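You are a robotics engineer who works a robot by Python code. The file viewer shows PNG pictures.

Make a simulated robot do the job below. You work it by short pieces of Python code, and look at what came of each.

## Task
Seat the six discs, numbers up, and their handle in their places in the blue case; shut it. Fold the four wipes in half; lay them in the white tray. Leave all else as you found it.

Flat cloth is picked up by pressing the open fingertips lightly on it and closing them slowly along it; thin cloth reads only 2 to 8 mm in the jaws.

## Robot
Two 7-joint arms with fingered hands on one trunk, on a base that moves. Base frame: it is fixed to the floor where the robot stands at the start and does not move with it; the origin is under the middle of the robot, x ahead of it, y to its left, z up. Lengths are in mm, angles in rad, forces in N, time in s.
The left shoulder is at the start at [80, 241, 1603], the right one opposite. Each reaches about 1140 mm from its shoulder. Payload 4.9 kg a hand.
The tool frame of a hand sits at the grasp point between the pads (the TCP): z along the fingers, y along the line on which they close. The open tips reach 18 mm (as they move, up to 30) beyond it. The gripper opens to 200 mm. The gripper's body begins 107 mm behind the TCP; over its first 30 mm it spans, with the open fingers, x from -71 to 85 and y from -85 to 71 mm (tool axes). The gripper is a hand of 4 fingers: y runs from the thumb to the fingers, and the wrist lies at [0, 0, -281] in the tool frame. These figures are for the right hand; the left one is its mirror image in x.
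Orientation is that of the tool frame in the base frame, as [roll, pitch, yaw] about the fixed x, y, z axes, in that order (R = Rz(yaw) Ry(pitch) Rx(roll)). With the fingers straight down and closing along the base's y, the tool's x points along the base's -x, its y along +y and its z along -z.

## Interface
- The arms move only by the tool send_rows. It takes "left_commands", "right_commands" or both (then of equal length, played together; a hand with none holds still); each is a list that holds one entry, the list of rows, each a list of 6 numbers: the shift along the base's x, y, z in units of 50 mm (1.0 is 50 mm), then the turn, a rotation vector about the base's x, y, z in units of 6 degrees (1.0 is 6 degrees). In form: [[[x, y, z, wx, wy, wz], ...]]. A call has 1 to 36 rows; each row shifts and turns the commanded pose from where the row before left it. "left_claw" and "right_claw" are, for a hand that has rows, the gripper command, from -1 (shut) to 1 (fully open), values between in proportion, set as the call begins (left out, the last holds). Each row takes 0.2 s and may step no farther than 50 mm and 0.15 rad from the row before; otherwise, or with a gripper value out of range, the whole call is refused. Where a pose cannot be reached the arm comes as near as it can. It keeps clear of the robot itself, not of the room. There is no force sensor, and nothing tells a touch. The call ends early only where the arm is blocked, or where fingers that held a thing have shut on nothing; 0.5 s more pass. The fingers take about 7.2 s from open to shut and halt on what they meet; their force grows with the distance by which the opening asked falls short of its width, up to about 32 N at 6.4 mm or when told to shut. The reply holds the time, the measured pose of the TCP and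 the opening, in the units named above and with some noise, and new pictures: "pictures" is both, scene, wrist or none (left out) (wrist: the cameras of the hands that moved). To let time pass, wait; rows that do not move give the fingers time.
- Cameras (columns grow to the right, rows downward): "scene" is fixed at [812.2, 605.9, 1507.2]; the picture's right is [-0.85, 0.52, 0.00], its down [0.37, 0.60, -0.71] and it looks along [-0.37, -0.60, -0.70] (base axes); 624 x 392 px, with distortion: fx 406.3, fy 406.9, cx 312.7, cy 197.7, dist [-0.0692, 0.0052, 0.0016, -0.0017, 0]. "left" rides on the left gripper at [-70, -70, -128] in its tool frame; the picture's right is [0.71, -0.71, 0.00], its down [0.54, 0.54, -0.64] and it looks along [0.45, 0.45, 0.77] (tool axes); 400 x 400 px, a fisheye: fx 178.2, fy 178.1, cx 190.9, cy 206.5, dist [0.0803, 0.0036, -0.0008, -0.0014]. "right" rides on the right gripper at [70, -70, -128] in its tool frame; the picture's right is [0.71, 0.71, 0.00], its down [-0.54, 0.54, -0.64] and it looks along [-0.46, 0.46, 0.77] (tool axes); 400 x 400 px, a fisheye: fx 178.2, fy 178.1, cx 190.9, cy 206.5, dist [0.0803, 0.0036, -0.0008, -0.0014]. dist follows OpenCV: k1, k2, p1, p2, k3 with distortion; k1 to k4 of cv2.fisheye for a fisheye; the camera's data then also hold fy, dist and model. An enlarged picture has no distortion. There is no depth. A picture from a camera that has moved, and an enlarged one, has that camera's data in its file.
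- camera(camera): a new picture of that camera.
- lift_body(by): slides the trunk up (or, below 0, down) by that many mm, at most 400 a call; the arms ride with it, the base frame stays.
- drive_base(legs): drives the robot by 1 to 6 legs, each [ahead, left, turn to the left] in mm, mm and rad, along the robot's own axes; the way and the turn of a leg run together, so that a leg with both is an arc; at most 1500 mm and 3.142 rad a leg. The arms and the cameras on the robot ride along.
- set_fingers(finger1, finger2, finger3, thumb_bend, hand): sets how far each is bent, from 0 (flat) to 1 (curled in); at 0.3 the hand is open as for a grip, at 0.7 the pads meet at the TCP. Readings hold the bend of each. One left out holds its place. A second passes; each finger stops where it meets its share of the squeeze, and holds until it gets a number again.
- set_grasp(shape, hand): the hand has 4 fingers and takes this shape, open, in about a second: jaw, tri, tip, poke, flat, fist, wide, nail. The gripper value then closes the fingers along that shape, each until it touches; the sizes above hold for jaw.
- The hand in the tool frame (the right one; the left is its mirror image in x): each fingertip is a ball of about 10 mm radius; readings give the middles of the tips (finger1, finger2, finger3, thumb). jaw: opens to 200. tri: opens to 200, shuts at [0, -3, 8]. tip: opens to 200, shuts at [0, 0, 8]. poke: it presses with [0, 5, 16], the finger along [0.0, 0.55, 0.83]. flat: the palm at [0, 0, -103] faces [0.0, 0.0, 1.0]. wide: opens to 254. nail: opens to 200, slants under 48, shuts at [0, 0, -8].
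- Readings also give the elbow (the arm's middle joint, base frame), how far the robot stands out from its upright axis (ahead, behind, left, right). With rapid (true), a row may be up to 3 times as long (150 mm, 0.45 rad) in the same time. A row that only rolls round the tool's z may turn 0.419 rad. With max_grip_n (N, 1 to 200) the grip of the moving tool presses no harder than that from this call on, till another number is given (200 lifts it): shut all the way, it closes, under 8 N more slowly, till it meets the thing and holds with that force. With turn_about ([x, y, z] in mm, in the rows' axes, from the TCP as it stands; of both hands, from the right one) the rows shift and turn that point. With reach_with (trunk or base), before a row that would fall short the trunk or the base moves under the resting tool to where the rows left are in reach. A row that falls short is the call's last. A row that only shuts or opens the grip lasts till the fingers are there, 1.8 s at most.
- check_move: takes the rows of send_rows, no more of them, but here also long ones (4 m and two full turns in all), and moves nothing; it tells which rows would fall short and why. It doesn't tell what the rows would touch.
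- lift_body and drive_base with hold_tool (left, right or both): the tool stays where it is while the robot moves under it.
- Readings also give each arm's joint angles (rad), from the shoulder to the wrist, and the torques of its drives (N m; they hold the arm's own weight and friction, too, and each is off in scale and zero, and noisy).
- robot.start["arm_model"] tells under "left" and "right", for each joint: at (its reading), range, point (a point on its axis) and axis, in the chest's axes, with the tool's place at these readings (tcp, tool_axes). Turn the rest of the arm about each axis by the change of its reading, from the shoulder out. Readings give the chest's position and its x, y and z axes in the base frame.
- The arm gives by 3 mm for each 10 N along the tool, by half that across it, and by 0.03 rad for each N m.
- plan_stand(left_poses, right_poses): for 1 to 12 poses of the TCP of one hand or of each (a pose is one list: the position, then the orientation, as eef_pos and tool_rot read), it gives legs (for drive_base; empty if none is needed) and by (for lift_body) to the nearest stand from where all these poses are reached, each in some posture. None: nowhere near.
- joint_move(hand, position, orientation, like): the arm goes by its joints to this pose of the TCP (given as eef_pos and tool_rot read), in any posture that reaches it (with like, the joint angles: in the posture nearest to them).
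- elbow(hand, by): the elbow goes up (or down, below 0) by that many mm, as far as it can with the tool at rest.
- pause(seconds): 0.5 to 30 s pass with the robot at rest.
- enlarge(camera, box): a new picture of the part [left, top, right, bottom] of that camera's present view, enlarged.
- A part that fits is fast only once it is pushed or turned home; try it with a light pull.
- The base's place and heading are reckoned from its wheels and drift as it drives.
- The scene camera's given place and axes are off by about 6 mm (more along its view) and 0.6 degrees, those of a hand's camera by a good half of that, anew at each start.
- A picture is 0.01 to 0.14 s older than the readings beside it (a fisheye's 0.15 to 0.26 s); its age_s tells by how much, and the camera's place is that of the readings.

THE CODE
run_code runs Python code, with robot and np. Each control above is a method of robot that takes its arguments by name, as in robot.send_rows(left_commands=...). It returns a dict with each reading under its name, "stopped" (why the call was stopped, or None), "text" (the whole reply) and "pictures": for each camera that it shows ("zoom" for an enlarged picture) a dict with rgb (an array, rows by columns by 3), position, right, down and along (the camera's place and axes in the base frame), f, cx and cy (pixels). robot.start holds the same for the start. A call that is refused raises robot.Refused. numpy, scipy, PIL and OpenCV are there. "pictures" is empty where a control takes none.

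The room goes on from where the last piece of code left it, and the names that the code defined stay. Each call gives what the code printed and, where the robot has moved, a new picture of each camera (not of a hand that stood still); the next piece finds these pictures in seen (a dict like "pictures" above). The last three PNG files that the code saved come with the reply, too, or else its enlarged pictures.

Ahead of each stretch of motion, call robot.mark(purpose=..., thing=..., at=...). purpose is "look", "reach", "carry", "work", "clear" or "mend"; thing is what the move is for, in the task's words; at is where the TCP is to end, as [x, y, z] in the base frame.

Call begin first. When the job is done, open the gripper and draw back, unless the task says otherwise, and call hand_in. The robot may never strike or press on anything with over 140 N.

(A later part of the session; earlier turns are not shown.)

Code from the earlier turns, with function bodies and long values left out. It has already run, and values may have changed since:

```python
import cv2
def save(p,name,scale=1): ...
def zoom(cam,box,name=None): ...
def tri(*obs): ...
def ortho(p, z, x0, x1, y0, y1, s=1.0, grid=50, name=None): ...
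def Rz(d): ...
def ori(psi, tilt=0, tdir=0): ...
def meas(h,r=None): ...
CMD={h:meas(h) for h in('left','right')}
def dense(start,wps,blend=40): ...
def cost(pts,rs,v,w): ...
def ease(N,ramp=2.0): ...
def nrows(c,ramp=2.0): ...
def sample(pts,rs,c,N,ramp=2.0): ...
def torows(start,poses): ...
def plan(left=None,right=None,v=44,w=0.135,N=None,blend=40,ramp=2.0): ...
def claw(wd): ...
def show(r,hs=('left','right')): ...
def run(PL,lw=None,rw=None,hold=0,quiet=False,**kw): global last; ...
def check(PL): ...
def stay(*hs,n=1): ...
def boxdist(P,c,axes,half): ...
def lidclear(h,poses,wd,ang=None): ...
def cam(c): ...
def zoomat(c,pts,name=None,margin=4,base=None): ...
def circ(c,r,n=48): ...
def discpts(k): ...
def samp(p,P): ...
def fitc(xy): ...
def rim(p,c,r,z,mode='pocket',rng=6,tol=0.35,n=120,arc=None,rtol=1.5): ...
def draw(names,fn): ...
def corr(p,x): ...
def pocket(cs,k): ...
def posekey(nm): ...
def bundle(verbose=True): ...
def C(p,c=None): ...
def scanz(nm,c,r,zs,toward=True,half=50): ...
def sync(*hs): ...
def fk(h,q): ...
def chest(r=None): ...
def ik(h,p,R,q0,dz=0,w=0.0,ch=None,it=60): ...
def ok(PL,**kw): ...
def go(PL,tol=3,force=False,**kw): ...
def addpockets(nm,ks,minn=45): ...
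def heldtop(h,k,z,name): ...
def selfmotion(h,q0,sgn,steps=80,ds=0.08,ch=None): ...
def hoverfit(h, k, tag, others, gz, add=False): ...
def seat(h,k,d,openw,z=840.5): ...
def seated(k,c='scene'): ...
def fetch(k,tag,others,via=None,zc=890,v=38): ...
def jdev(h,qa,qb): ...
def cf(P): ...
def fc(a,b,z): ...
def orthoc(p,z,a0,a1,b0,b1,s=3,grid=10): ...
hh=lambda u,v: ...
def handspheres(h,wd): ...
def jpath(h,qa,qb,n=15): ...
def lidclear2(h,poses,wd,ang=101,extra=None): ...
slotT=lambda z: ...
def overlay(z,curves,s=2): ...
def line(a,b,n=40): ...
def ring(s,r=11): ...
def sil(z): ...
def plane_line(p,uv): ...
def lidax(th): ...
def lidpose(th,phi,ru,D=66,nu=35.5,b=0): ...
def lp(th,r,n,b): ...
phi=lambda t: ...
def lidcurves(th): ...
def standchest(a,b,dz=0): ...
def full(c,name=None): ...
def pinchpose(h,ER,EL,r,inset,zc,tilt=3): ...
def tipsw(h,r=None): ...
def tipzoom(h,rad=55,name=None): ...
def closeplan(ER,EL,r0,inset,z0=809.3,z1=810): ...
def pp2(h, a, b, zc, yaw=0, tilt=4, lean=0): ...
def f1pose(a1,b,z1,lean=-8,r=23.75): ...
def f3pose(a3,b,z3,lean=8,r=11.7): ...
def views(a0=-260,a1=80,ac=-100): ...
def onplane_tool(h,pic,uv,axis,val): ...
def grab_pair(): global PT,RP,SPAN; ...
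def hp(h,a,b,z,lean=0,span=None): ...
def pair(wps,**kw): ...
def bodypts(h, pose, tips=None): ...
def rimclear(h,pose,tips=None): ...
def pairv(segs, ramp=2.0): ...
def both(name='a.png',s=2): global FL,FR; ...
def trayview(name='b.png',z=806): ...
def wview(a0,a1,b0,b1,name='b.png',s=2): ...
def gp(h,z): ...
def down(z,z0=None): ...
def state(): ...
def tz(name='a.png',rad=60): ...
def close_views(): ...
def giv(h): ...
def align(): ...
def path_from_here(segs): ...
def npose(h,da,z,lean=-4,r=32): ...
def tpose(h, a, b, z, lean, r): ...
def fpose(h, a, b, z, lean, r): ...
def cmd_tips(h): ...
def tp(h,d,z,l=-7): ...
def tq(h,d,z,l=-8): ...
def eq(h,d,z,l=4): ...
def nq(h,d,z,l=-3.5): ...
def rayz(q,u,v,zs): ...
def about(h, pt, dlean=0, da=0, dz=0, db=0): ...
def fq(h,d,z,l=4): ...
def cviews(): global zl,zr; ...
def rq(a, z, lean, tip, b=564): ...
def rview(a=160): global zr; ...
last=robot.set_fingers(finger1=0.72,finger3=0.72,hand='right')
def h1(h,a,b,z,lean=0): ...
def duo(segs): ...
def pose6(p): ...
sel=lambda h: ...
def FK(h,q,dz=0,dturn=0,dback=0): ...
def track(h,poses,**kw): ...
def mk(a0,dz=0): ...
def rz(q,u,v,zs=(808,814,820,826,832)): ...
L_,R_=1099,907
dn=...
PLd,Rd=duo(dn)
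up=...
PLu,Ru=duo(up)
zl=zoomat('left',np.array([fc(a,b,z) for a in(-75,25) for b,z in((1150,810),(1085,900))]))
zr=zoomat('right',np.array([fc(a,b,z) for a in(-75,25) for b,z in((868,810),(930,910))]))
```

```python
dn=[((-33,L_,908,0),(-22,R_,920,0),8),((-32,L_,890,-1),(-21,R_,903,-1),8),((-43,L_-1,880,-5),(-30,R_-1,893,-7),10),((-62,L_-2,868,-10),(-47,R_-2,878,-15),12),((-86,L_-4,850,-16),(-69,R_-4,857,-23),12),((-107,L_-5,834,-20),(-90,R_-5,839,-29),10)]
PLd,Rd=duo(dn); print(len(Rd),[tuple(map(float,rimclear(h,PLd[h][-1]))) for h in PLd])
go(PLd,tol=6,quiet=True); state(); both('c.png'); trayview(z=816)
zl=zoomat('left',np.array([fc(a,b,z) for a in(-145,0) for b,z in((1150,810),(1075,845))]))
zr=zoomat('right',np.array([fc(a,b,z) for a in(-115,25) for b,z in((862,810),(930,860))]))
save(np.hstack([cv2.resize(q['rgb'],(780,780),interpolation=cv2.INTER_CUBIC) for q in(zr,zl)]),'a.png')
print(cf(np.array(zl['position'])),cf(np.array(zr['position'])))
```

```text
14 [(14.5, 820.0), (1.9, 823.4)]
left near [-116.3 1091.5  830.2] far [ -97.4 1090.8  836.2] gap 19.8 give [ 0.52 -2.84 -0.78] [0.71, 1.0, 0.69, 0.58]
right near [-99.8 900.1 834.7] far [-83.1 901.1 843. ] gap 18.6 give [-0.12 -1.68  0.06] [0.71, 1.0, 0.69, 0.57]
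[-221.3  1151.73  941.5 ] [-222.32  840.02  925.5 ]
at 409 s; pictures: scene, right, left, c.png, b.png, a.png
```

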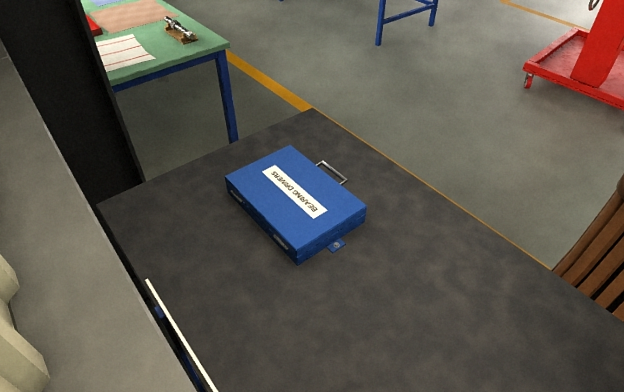

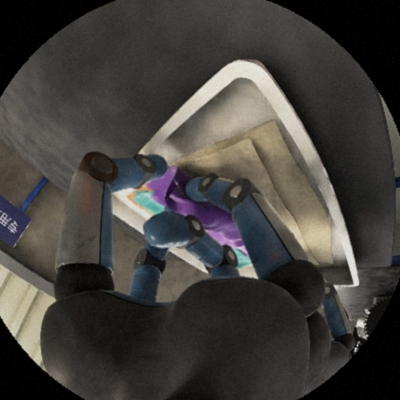

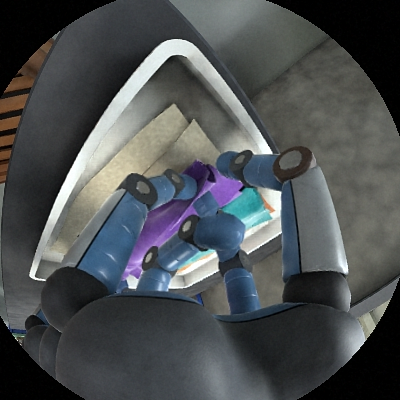

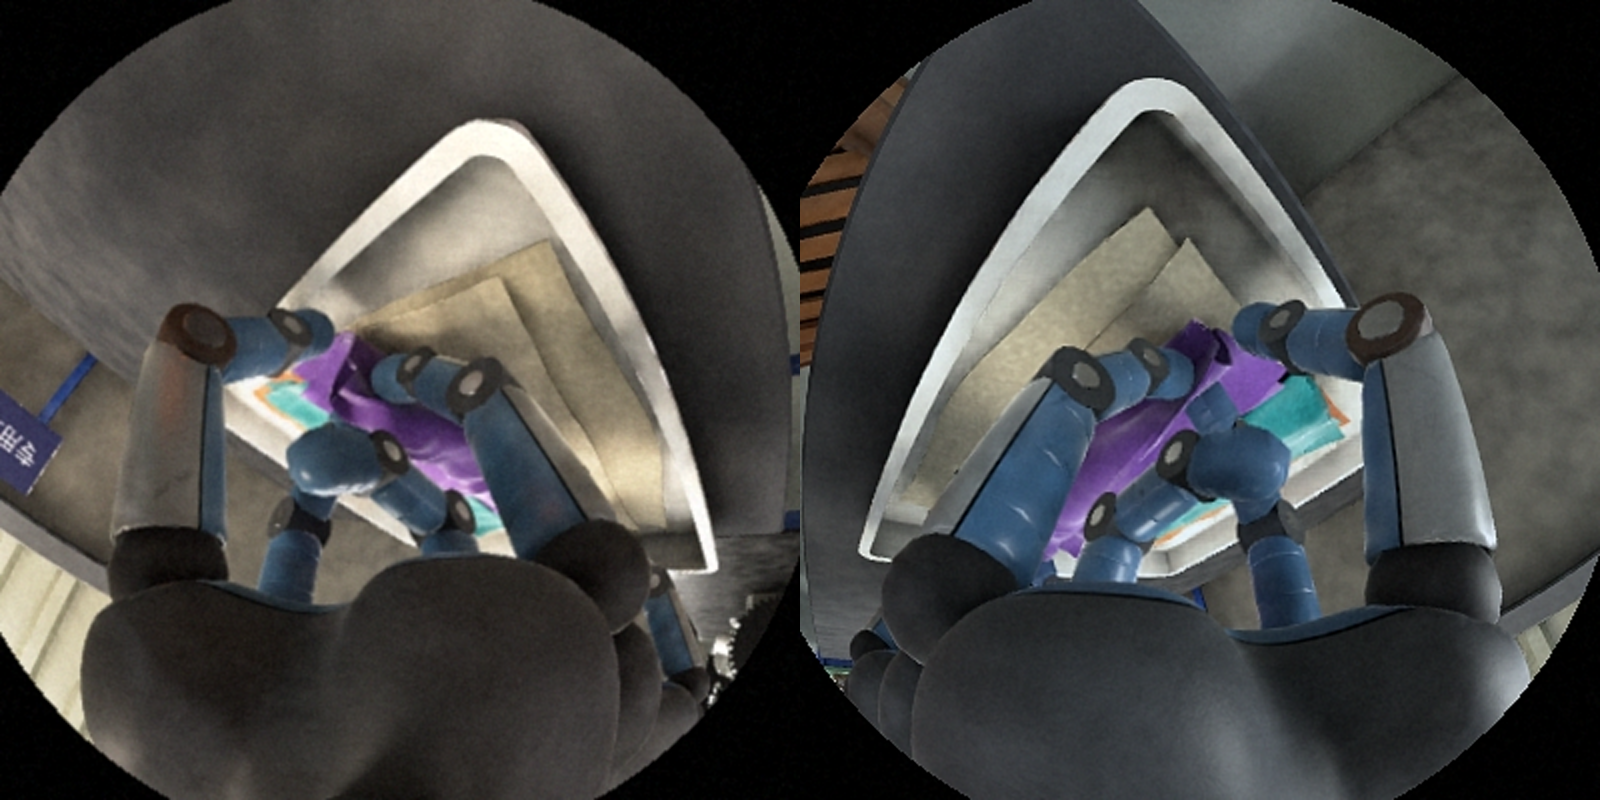

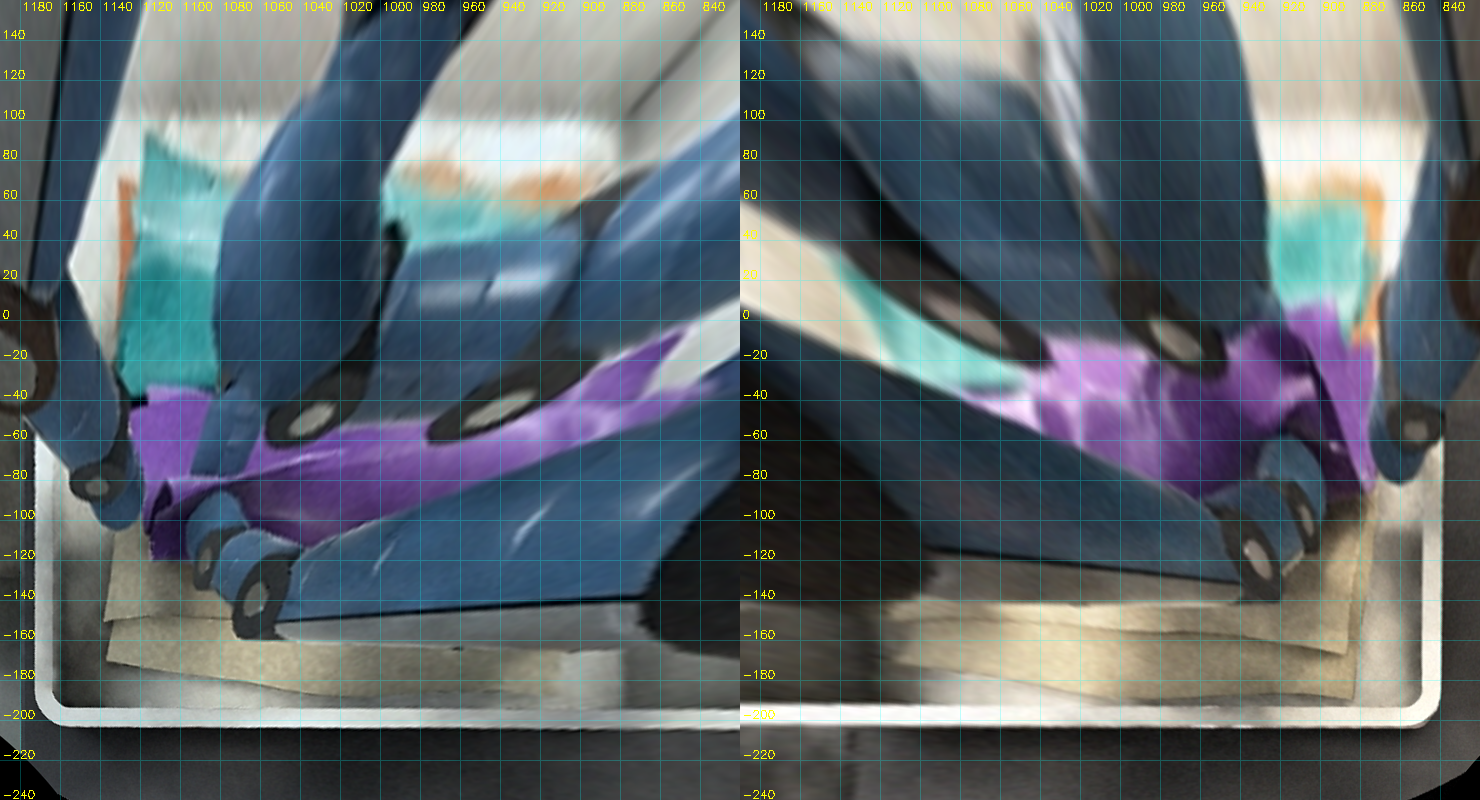

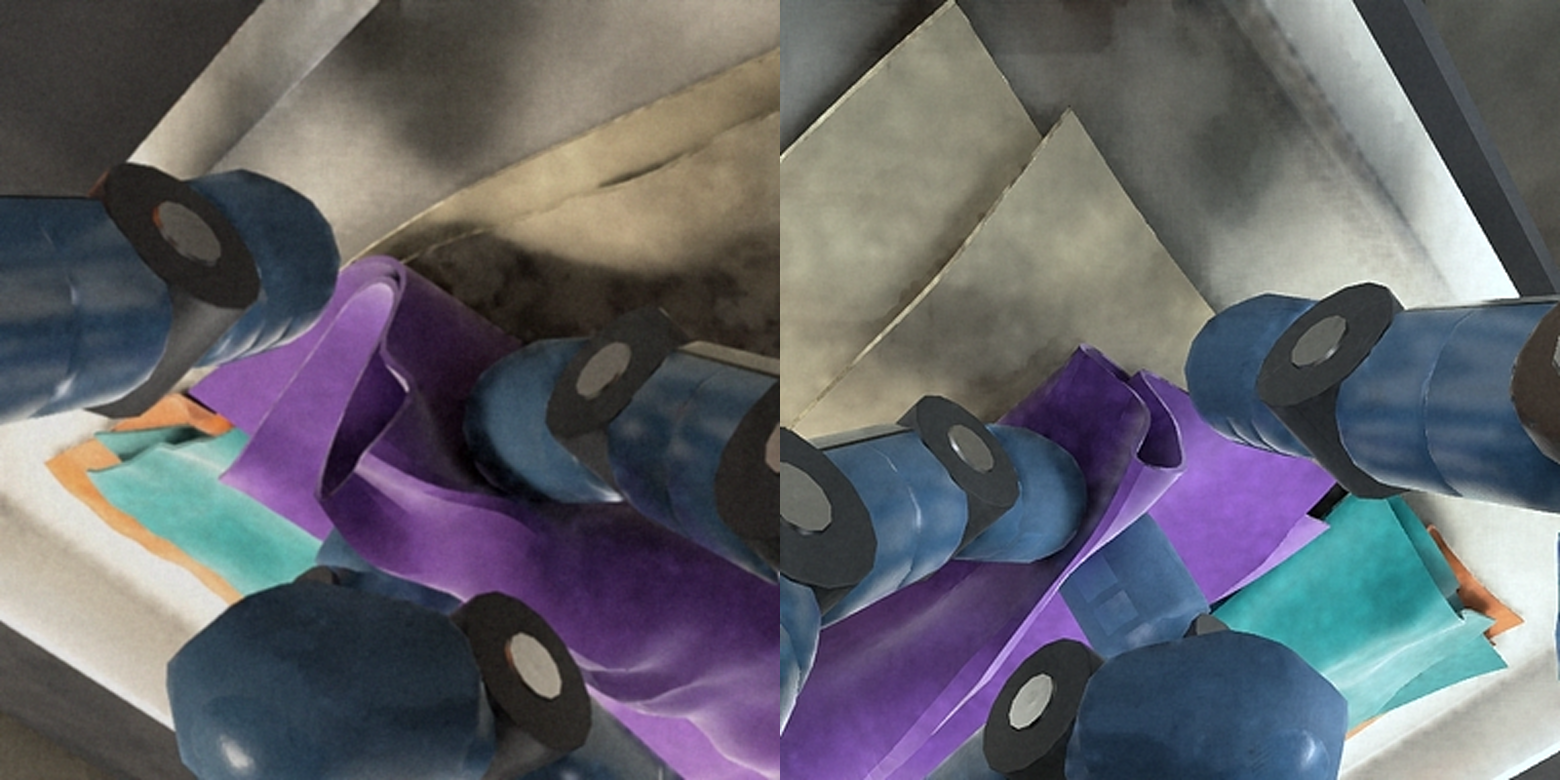

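```python
Lb,Rb=L_-5,R_-5
ret=[((-107,Lb,834,-20),(-90,Rb,839,-29),8),((-118,Lb,836,-18),(-105,Rb+2,841,-27),9),((-133,Lb,841,-14),(-125,Rb+4,845,-22),9),((-142,Lb,848,-11),(-141,Rb+5,851,-17),10),
     ((-143,Lb,872,-6),(-145,Rb+5,873,-11),20),((-125,Lb+6,935,0),(-125,Rb,935,0),32),((-90,Lb+10,990,0),(-90,Rb-10,990,0),26)]
PLr,Rr_=duo(ret)
tips={}
for h,sx in(('left',-1),('right',1)):
    t=np.array(last[h+'_fingertips']); t[0]=[sx*35,0,8.5]; tips[h]=t
    print(h,[tuple(map(float,rimclear(h,p,t))) for p in [CMD[h]]+PLr[h][:11]])
print(len(Rr_),ok(PLr))
```

```text
left [(14.5, 810.4), (14.7, 811.1), (15.1, 812.6), (14.8, 814.8), (13.9, 817.5), (12.9, 820.5), (13.5, 824.3), (13.7, 829.3), (17.6, 838.7), (28.9, 854.0), (47.7, 873.6), (71.4, 896.9)]
right [(1.9, 809.0), (2.5, 809.6), (3.8, 811.1), (5.4, 813.2), (7.0, 815.7), (8.7, 818.6), (10.9, 822.4), (12.7, 827.4), (15.9, 836.5), (25.4, 851.2), (44.3, 871.1), (69.0, 895.2)]
15 True
at 409 s; pictures: scene
```

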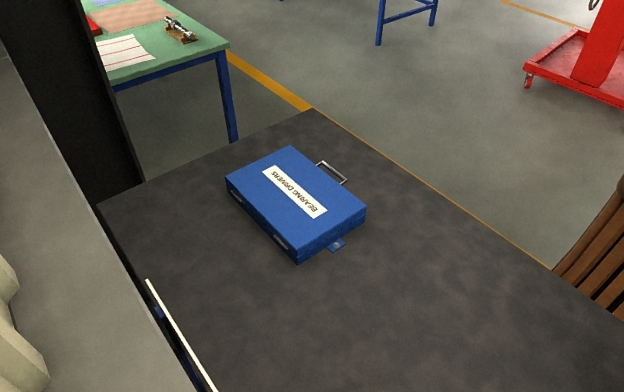

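```python
robot.mark(purpose='clear',thing='purple wipe',at=[float(v) for v in PLr['right'][-1][0]])
last=robot.set_fingers(finger1=0.612,hand='right')
last=robot.set_fingers(finger1=0.612,hand='left')
PL1,_=duo(ret[:4])
go(PL1,tol=6,quiet=True); state(); both('c.png'); trayview(z=816)
zl=zoomat('left',np.array([fc(a,b,z) for a in(-185,-10) for b,z in((1150,810),(1075,845))]))
zr=zoomat('right',np.array([fc(a,b,z) for a in(-180,10) for b,z in((862,810),(930,850))]))
save(np.hstack([cv2.resize(q['rgb'],(780,780),interpolation=cv2.INTER_CUBIC) for q in(zr,zl)]),'a.png')
```

```text
left near [-174.4 1092.4  841.1] far [-137.2 1092.6  850.3] gap 38.3 give [ 0.13 -2.36 -1.05] [0.61, 1.0, 0.72, 0.58]
right near [-174.5  905.1  840. ] far [-138.3  906.   854.5] gap 39.0 give [-0.33 -2.04 -0.2 ] [0.61, 1.0, 0.72, 0.57]
at 414 s; pictures: scene, right, left, c.png, b.png, a.png
```

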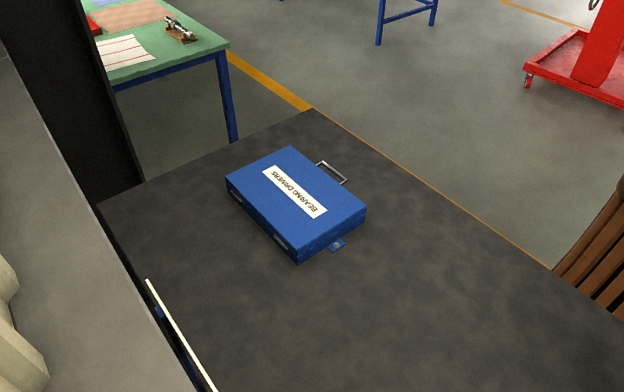

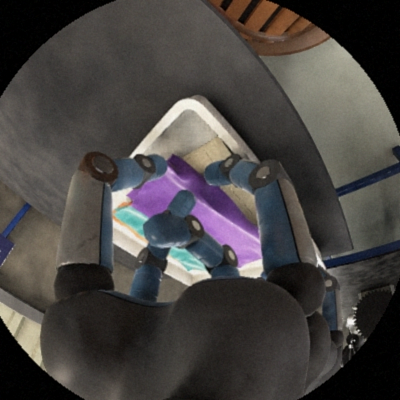

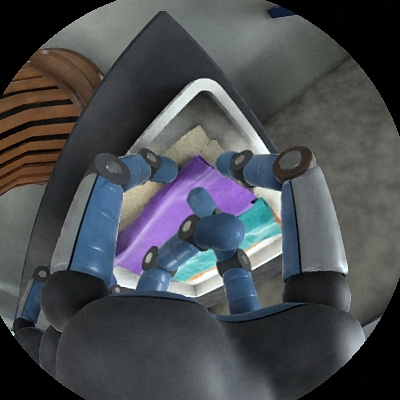

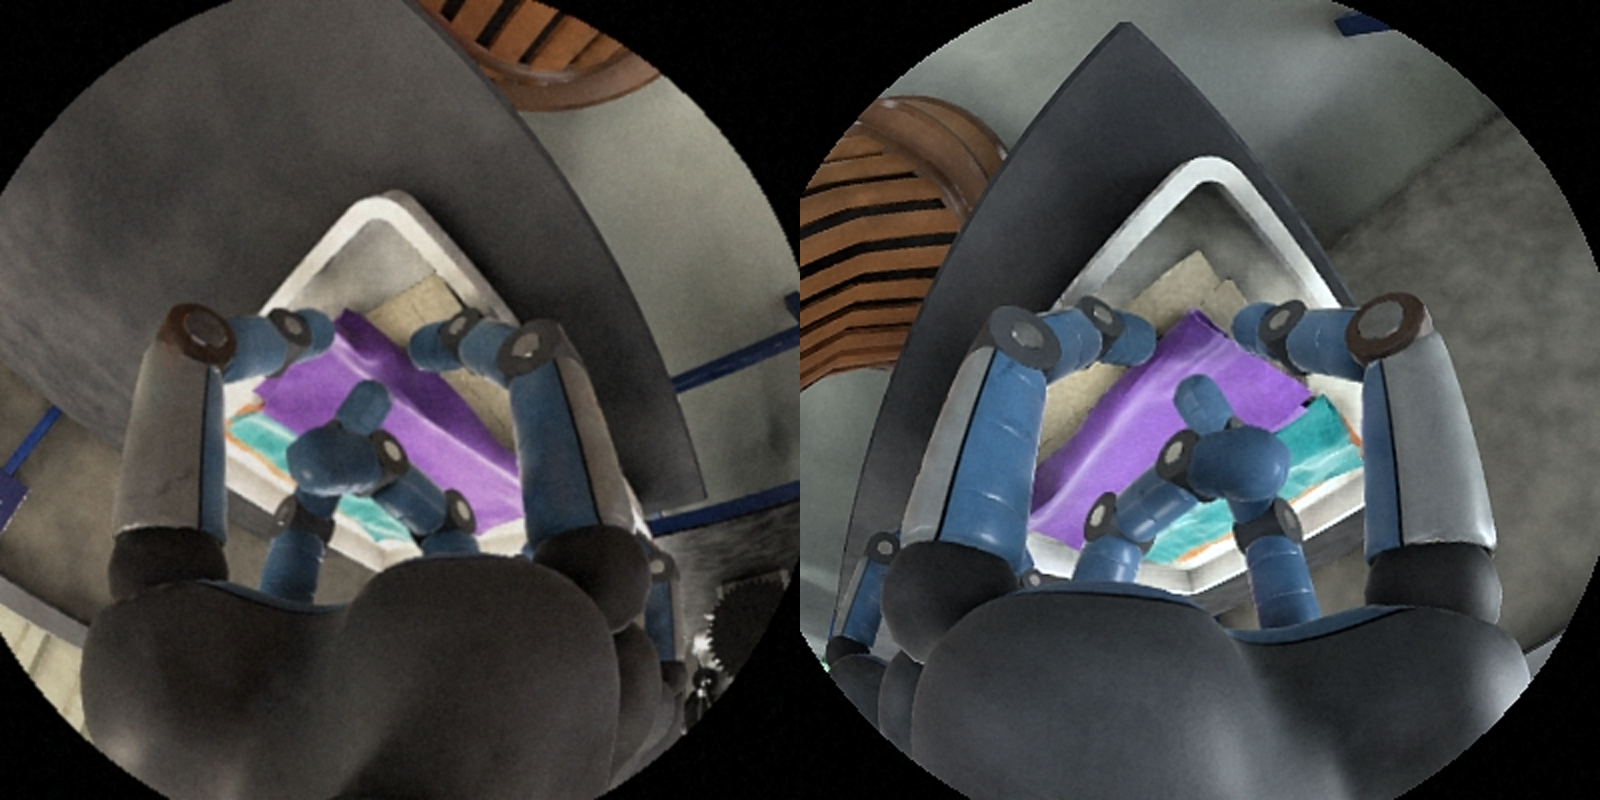

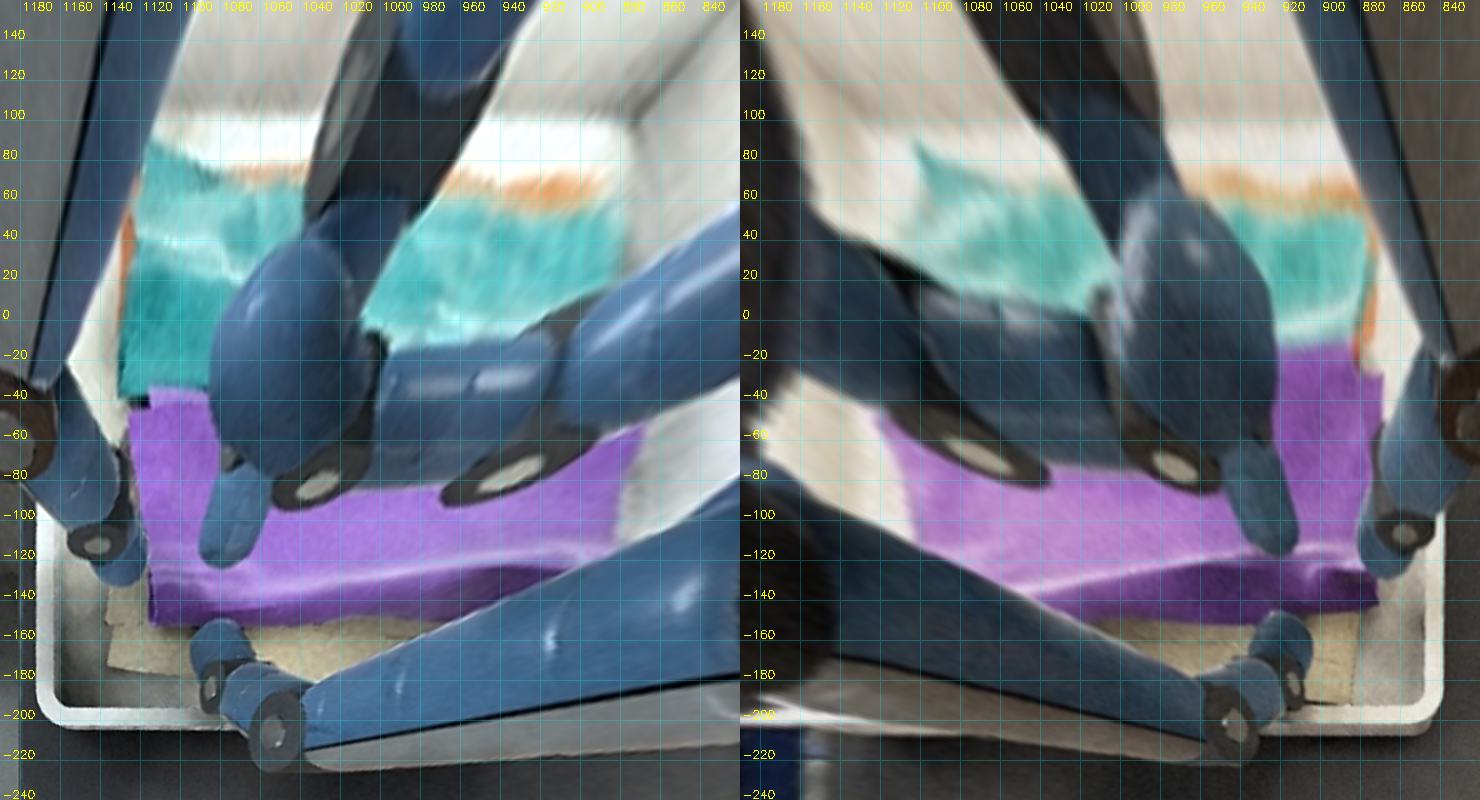

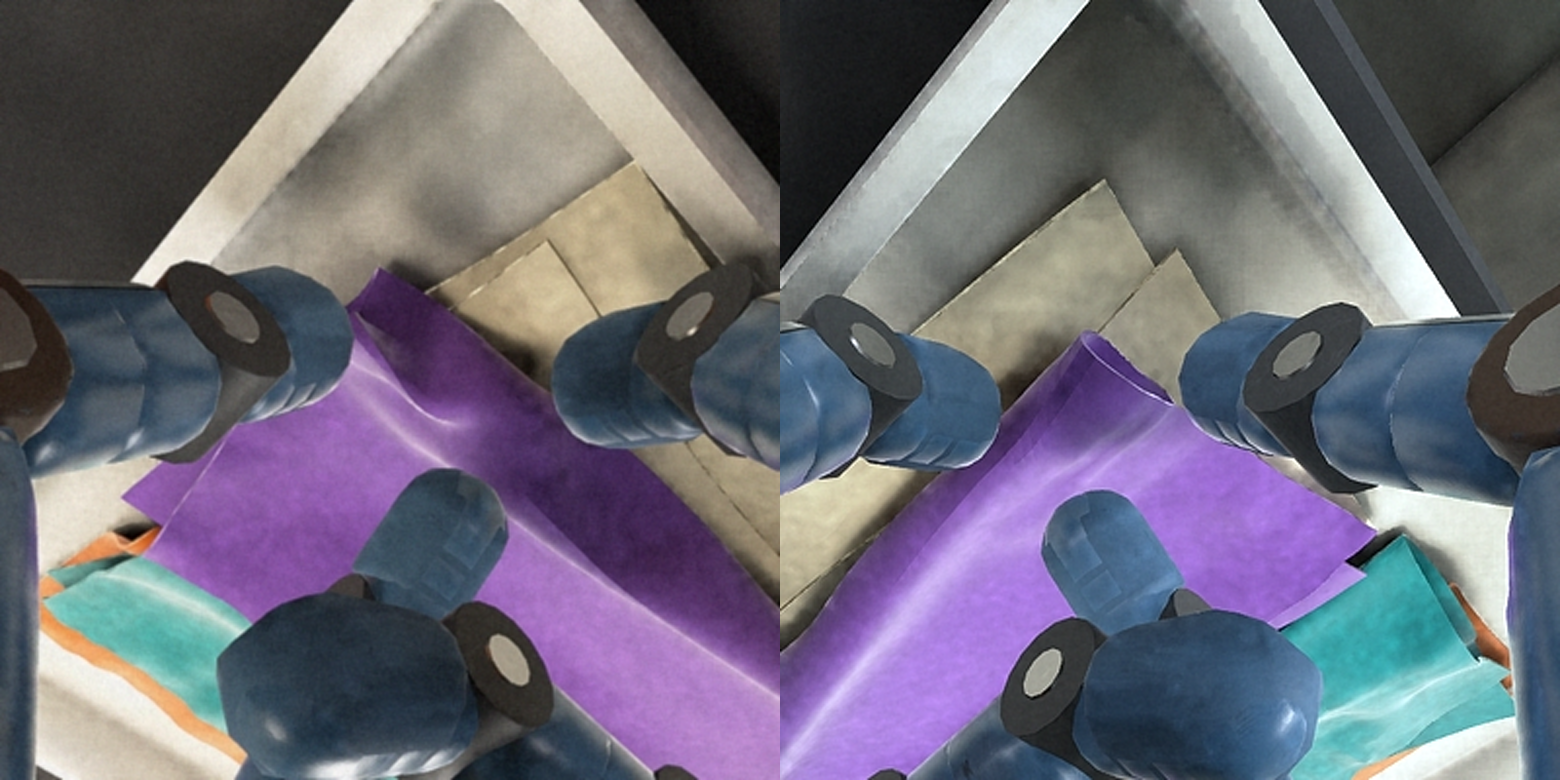

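```python
r2=[ret[3],((-142,Lb,875,-6),(-143,Rb+5,877,-11),22),((-118,1112,950,0),(-115,872,950,0),36),((-85,1130,1005,0),(-75,825,1005,0),30)]
PL2,_=duo(r2)
r3=[r2[-1][:2]+(14,),((-60,1138,1050,0),(-45,805,1050,0),14),((-45,1142,1080,0),(-25,795,1080,0),8)]
PL3,_=duo(r3)
robot.mark(purpose='clear',thing='purple wipe',at=[float(v) for v in PL3['right'][-1][0]])
print(len(PL2['left']),len(PL3['left']),ok({h:PL2[h]+PL3[h] for h in PL2}))
go(PL2,tol=6,quiet=True)
go(PL3,tol=6,quiet=True,left_claw=1.0,right_claw=1.0)
print(last['text'][:900])
both('c.png'); trayview(z=812)
```

```text
9 9 True
time_s: 418.5
left_eef_pos: [233.1, 1103.6, 1086.7]
left_tool_rot: [-3.072, -0.007, 0.134]
left_grip_width: 198.0
left_shape: jaw
left_bend: [0.3, 0.3, 0.3, 0.29]
left_fingertips: [[-110.5, -0.2, 8.5], [-0.3, 110.2, 8.5], [109.7, 0.5, 8.2], [-0.2, -110.1, 7.3]]
left_joint angles: [1.527, 1.709, -1.969, 2.347, 1.325, -1.236, -0.738]
left_joint torques: [0.43, 31.65, 10.12, 1.28, -0.12, -0.1, 0.11]
left_elbow: [-93.0, 1287.0, 1529.0]
right_eef_pos: [296.4, 763.4, 1086.8]
right_tool_rot: [-3.077, 0.002, -3.011]
right_grip_width: 199.1
right_shape: jaw
right_bend: [0.3, 0.3, 0.3, 0.3]
right_fingertips: [[110.1, -0.6, 7.9], [-0.4, 109.0, 7.5], [-109.7, -0.3, 8.9], [0.0, -110.2, 8.0]]
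right_joint angles: [0.199, 1.306, -1.658, 2.035, 1.307, -1.674, 0.291]
right_joint torques: [0.23, 30.34, 12.17, 1.46, 0.24, -0.22, 0.39]
right_elbow: [422.0, 384.0, 1363.0]
left joints allow a turn about the to
at 419 s; pictures: scene, right, left, c.png, b.png
```

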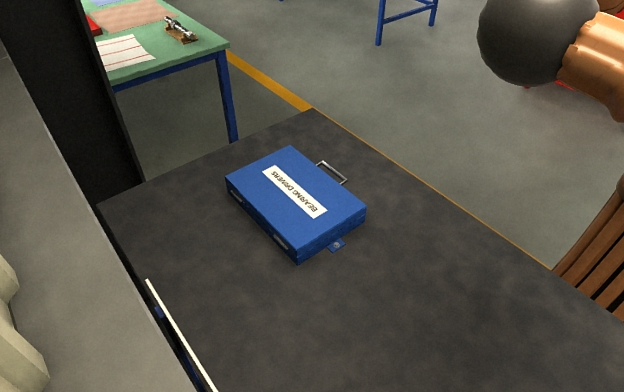

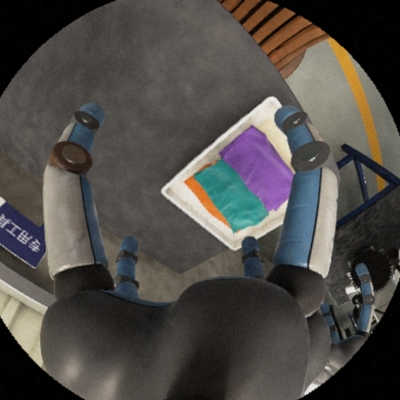

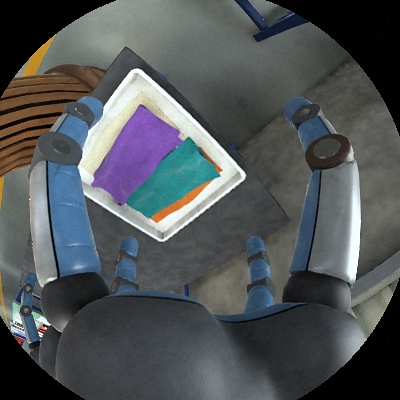

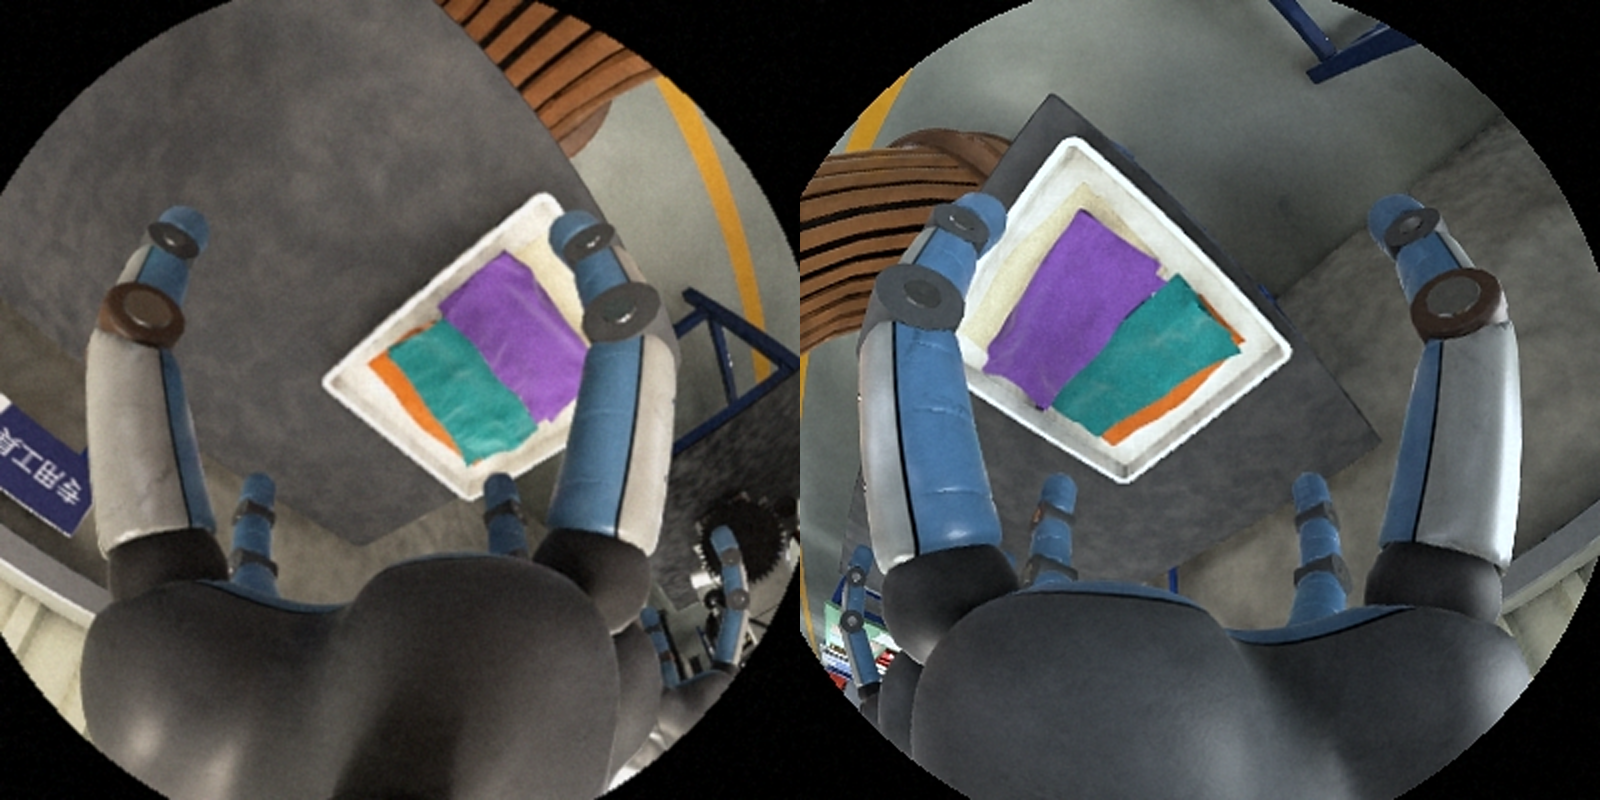

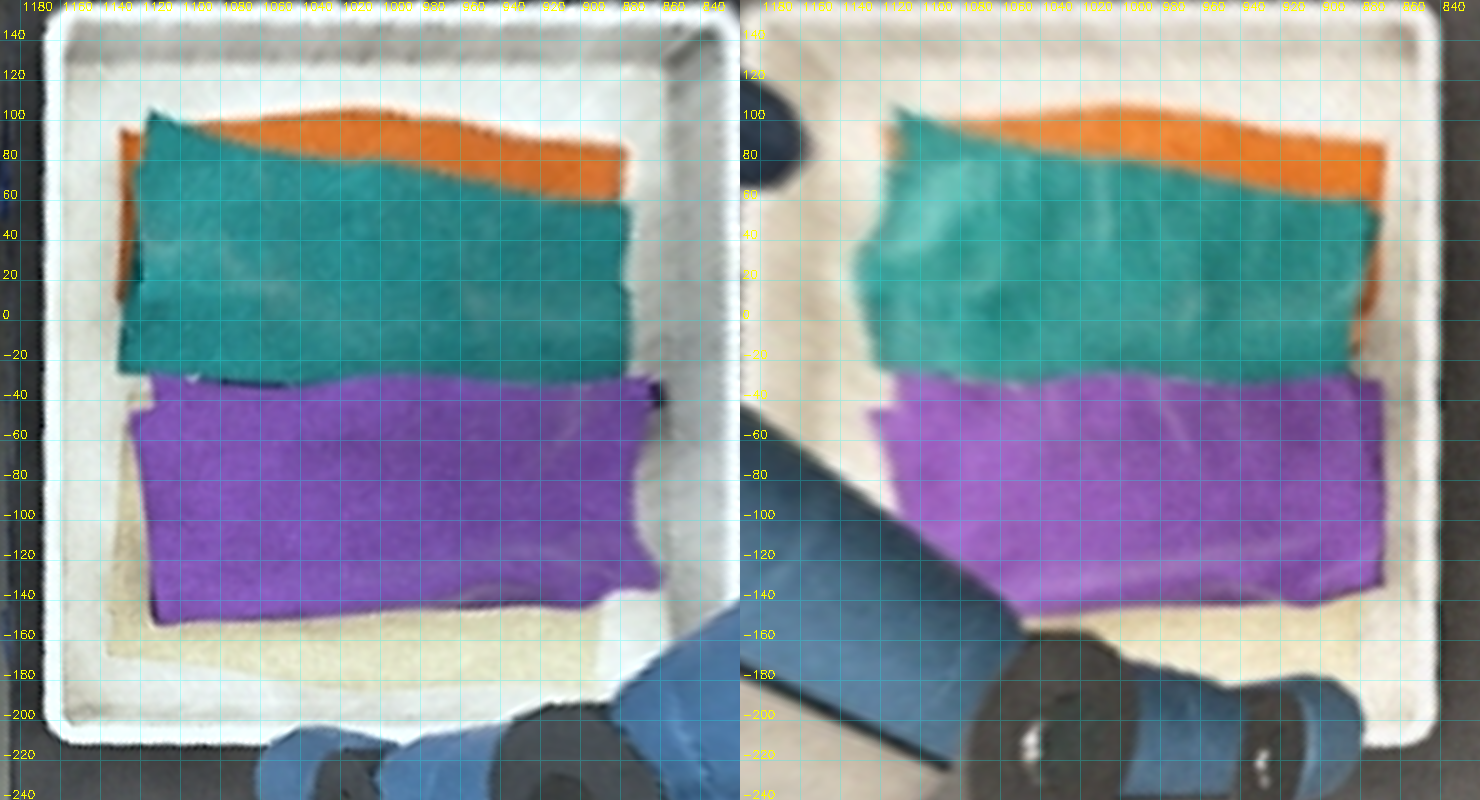

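```python
box=np.array([fc(a,b,z) for a in(-190,115) for b in(860,1145) for z in(800,830)])
zl=zoomat('left',box); zr=zoomat('right',box)
save(np.hstack([cv2.resize(q['rgb'],(790,790),interpolation=cv2.INTER_CUBIC) for q in(zr,zl)]),'a.png')
zs=zoom('scene',[205,130,385,275]); save(cv2.resize(zs['rgb'],None,fx=2,fy=2,interpolation=cv2.INTER_CUBIC),'b.png')
s0=robot.start['pictures']['scene']['rgb']; s1=full('scene')['rgb']; save(np.hstack([s0,s1]),'c.png')
```

```text
at 419 s; pictures: a.png, b.png, c.png
```

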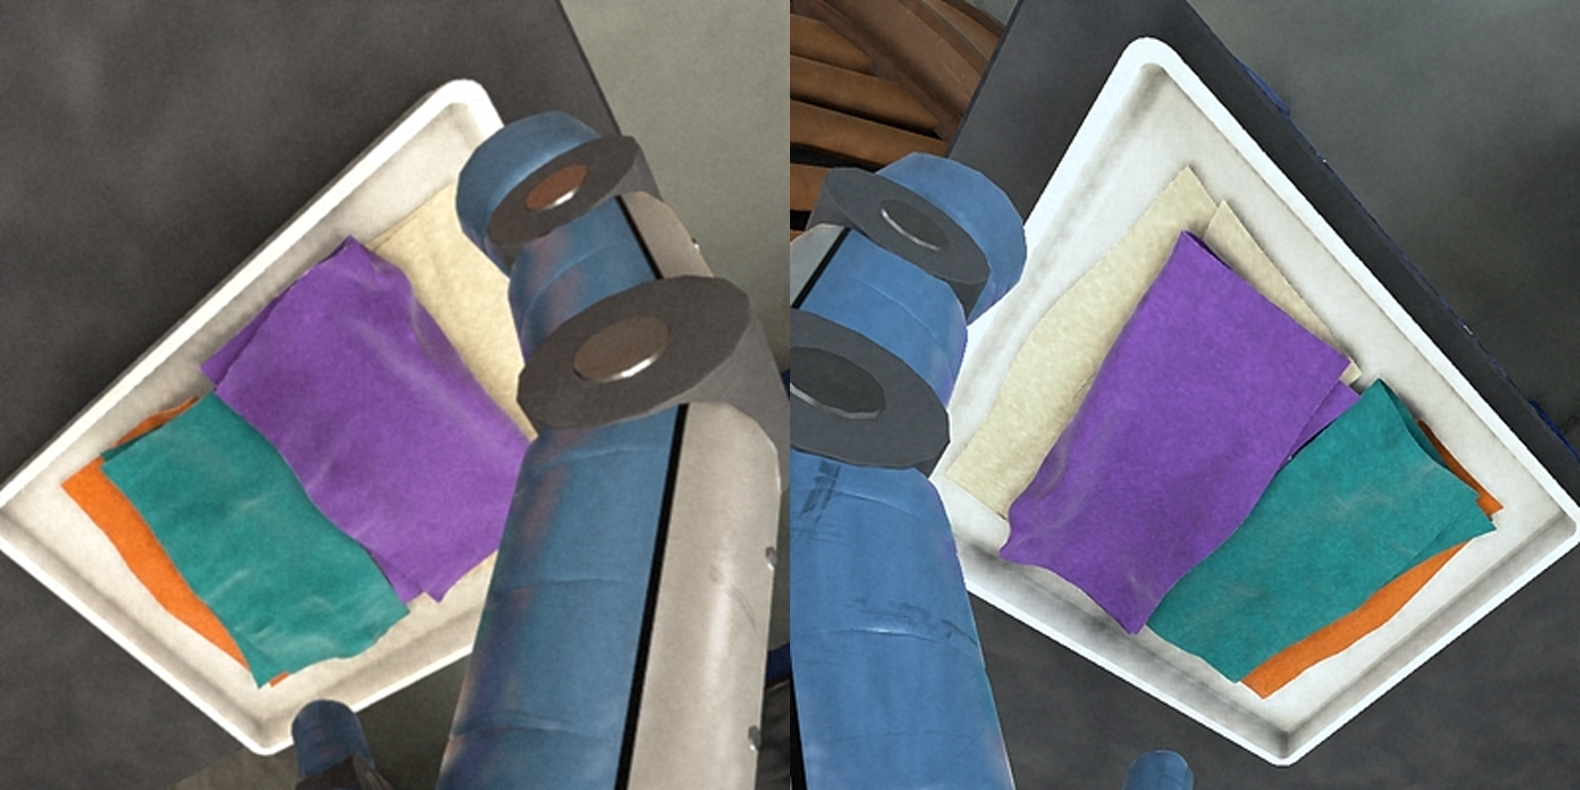

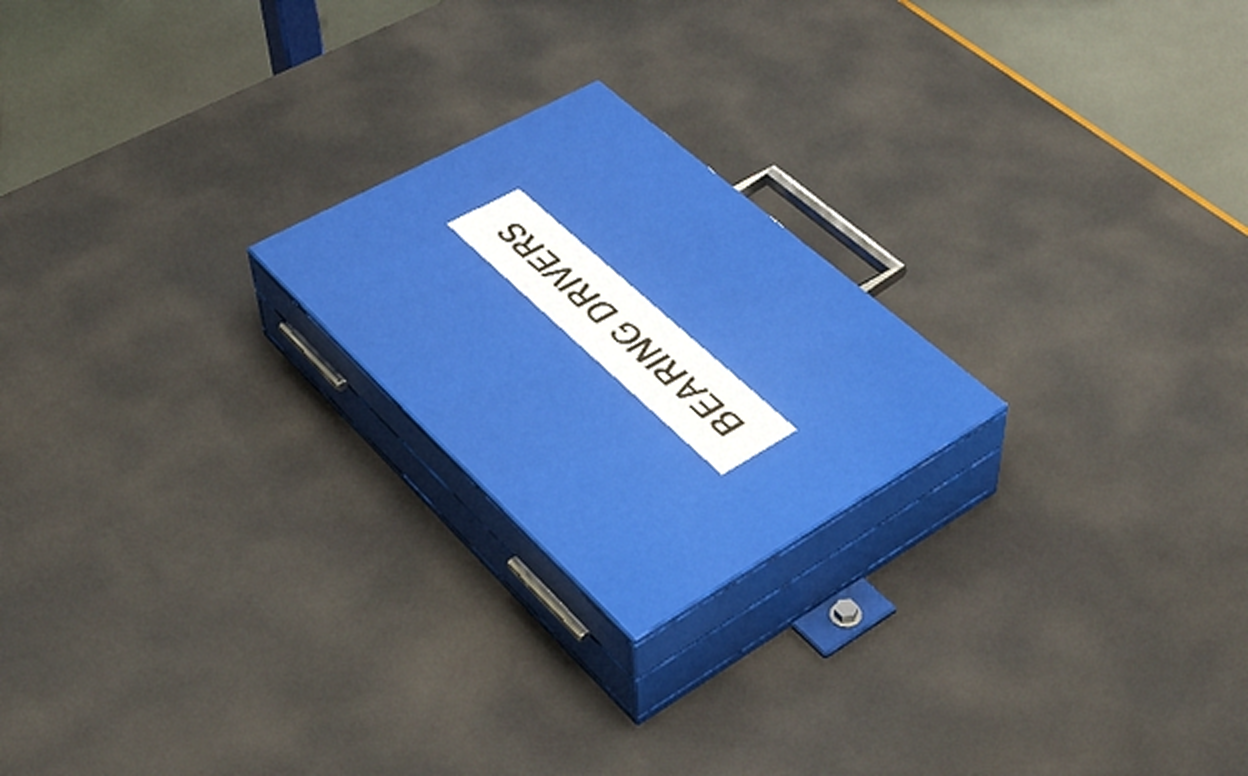

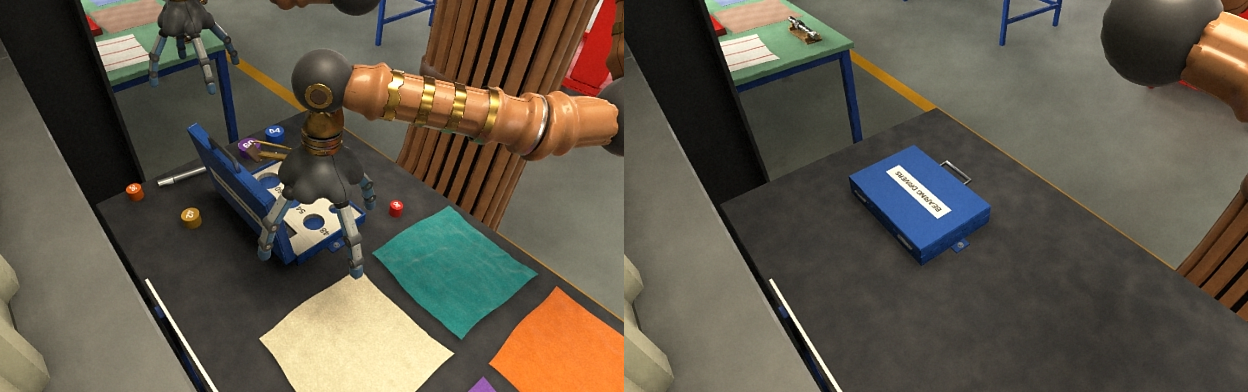

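Request:
hand_in()

```text
Handed in.
```

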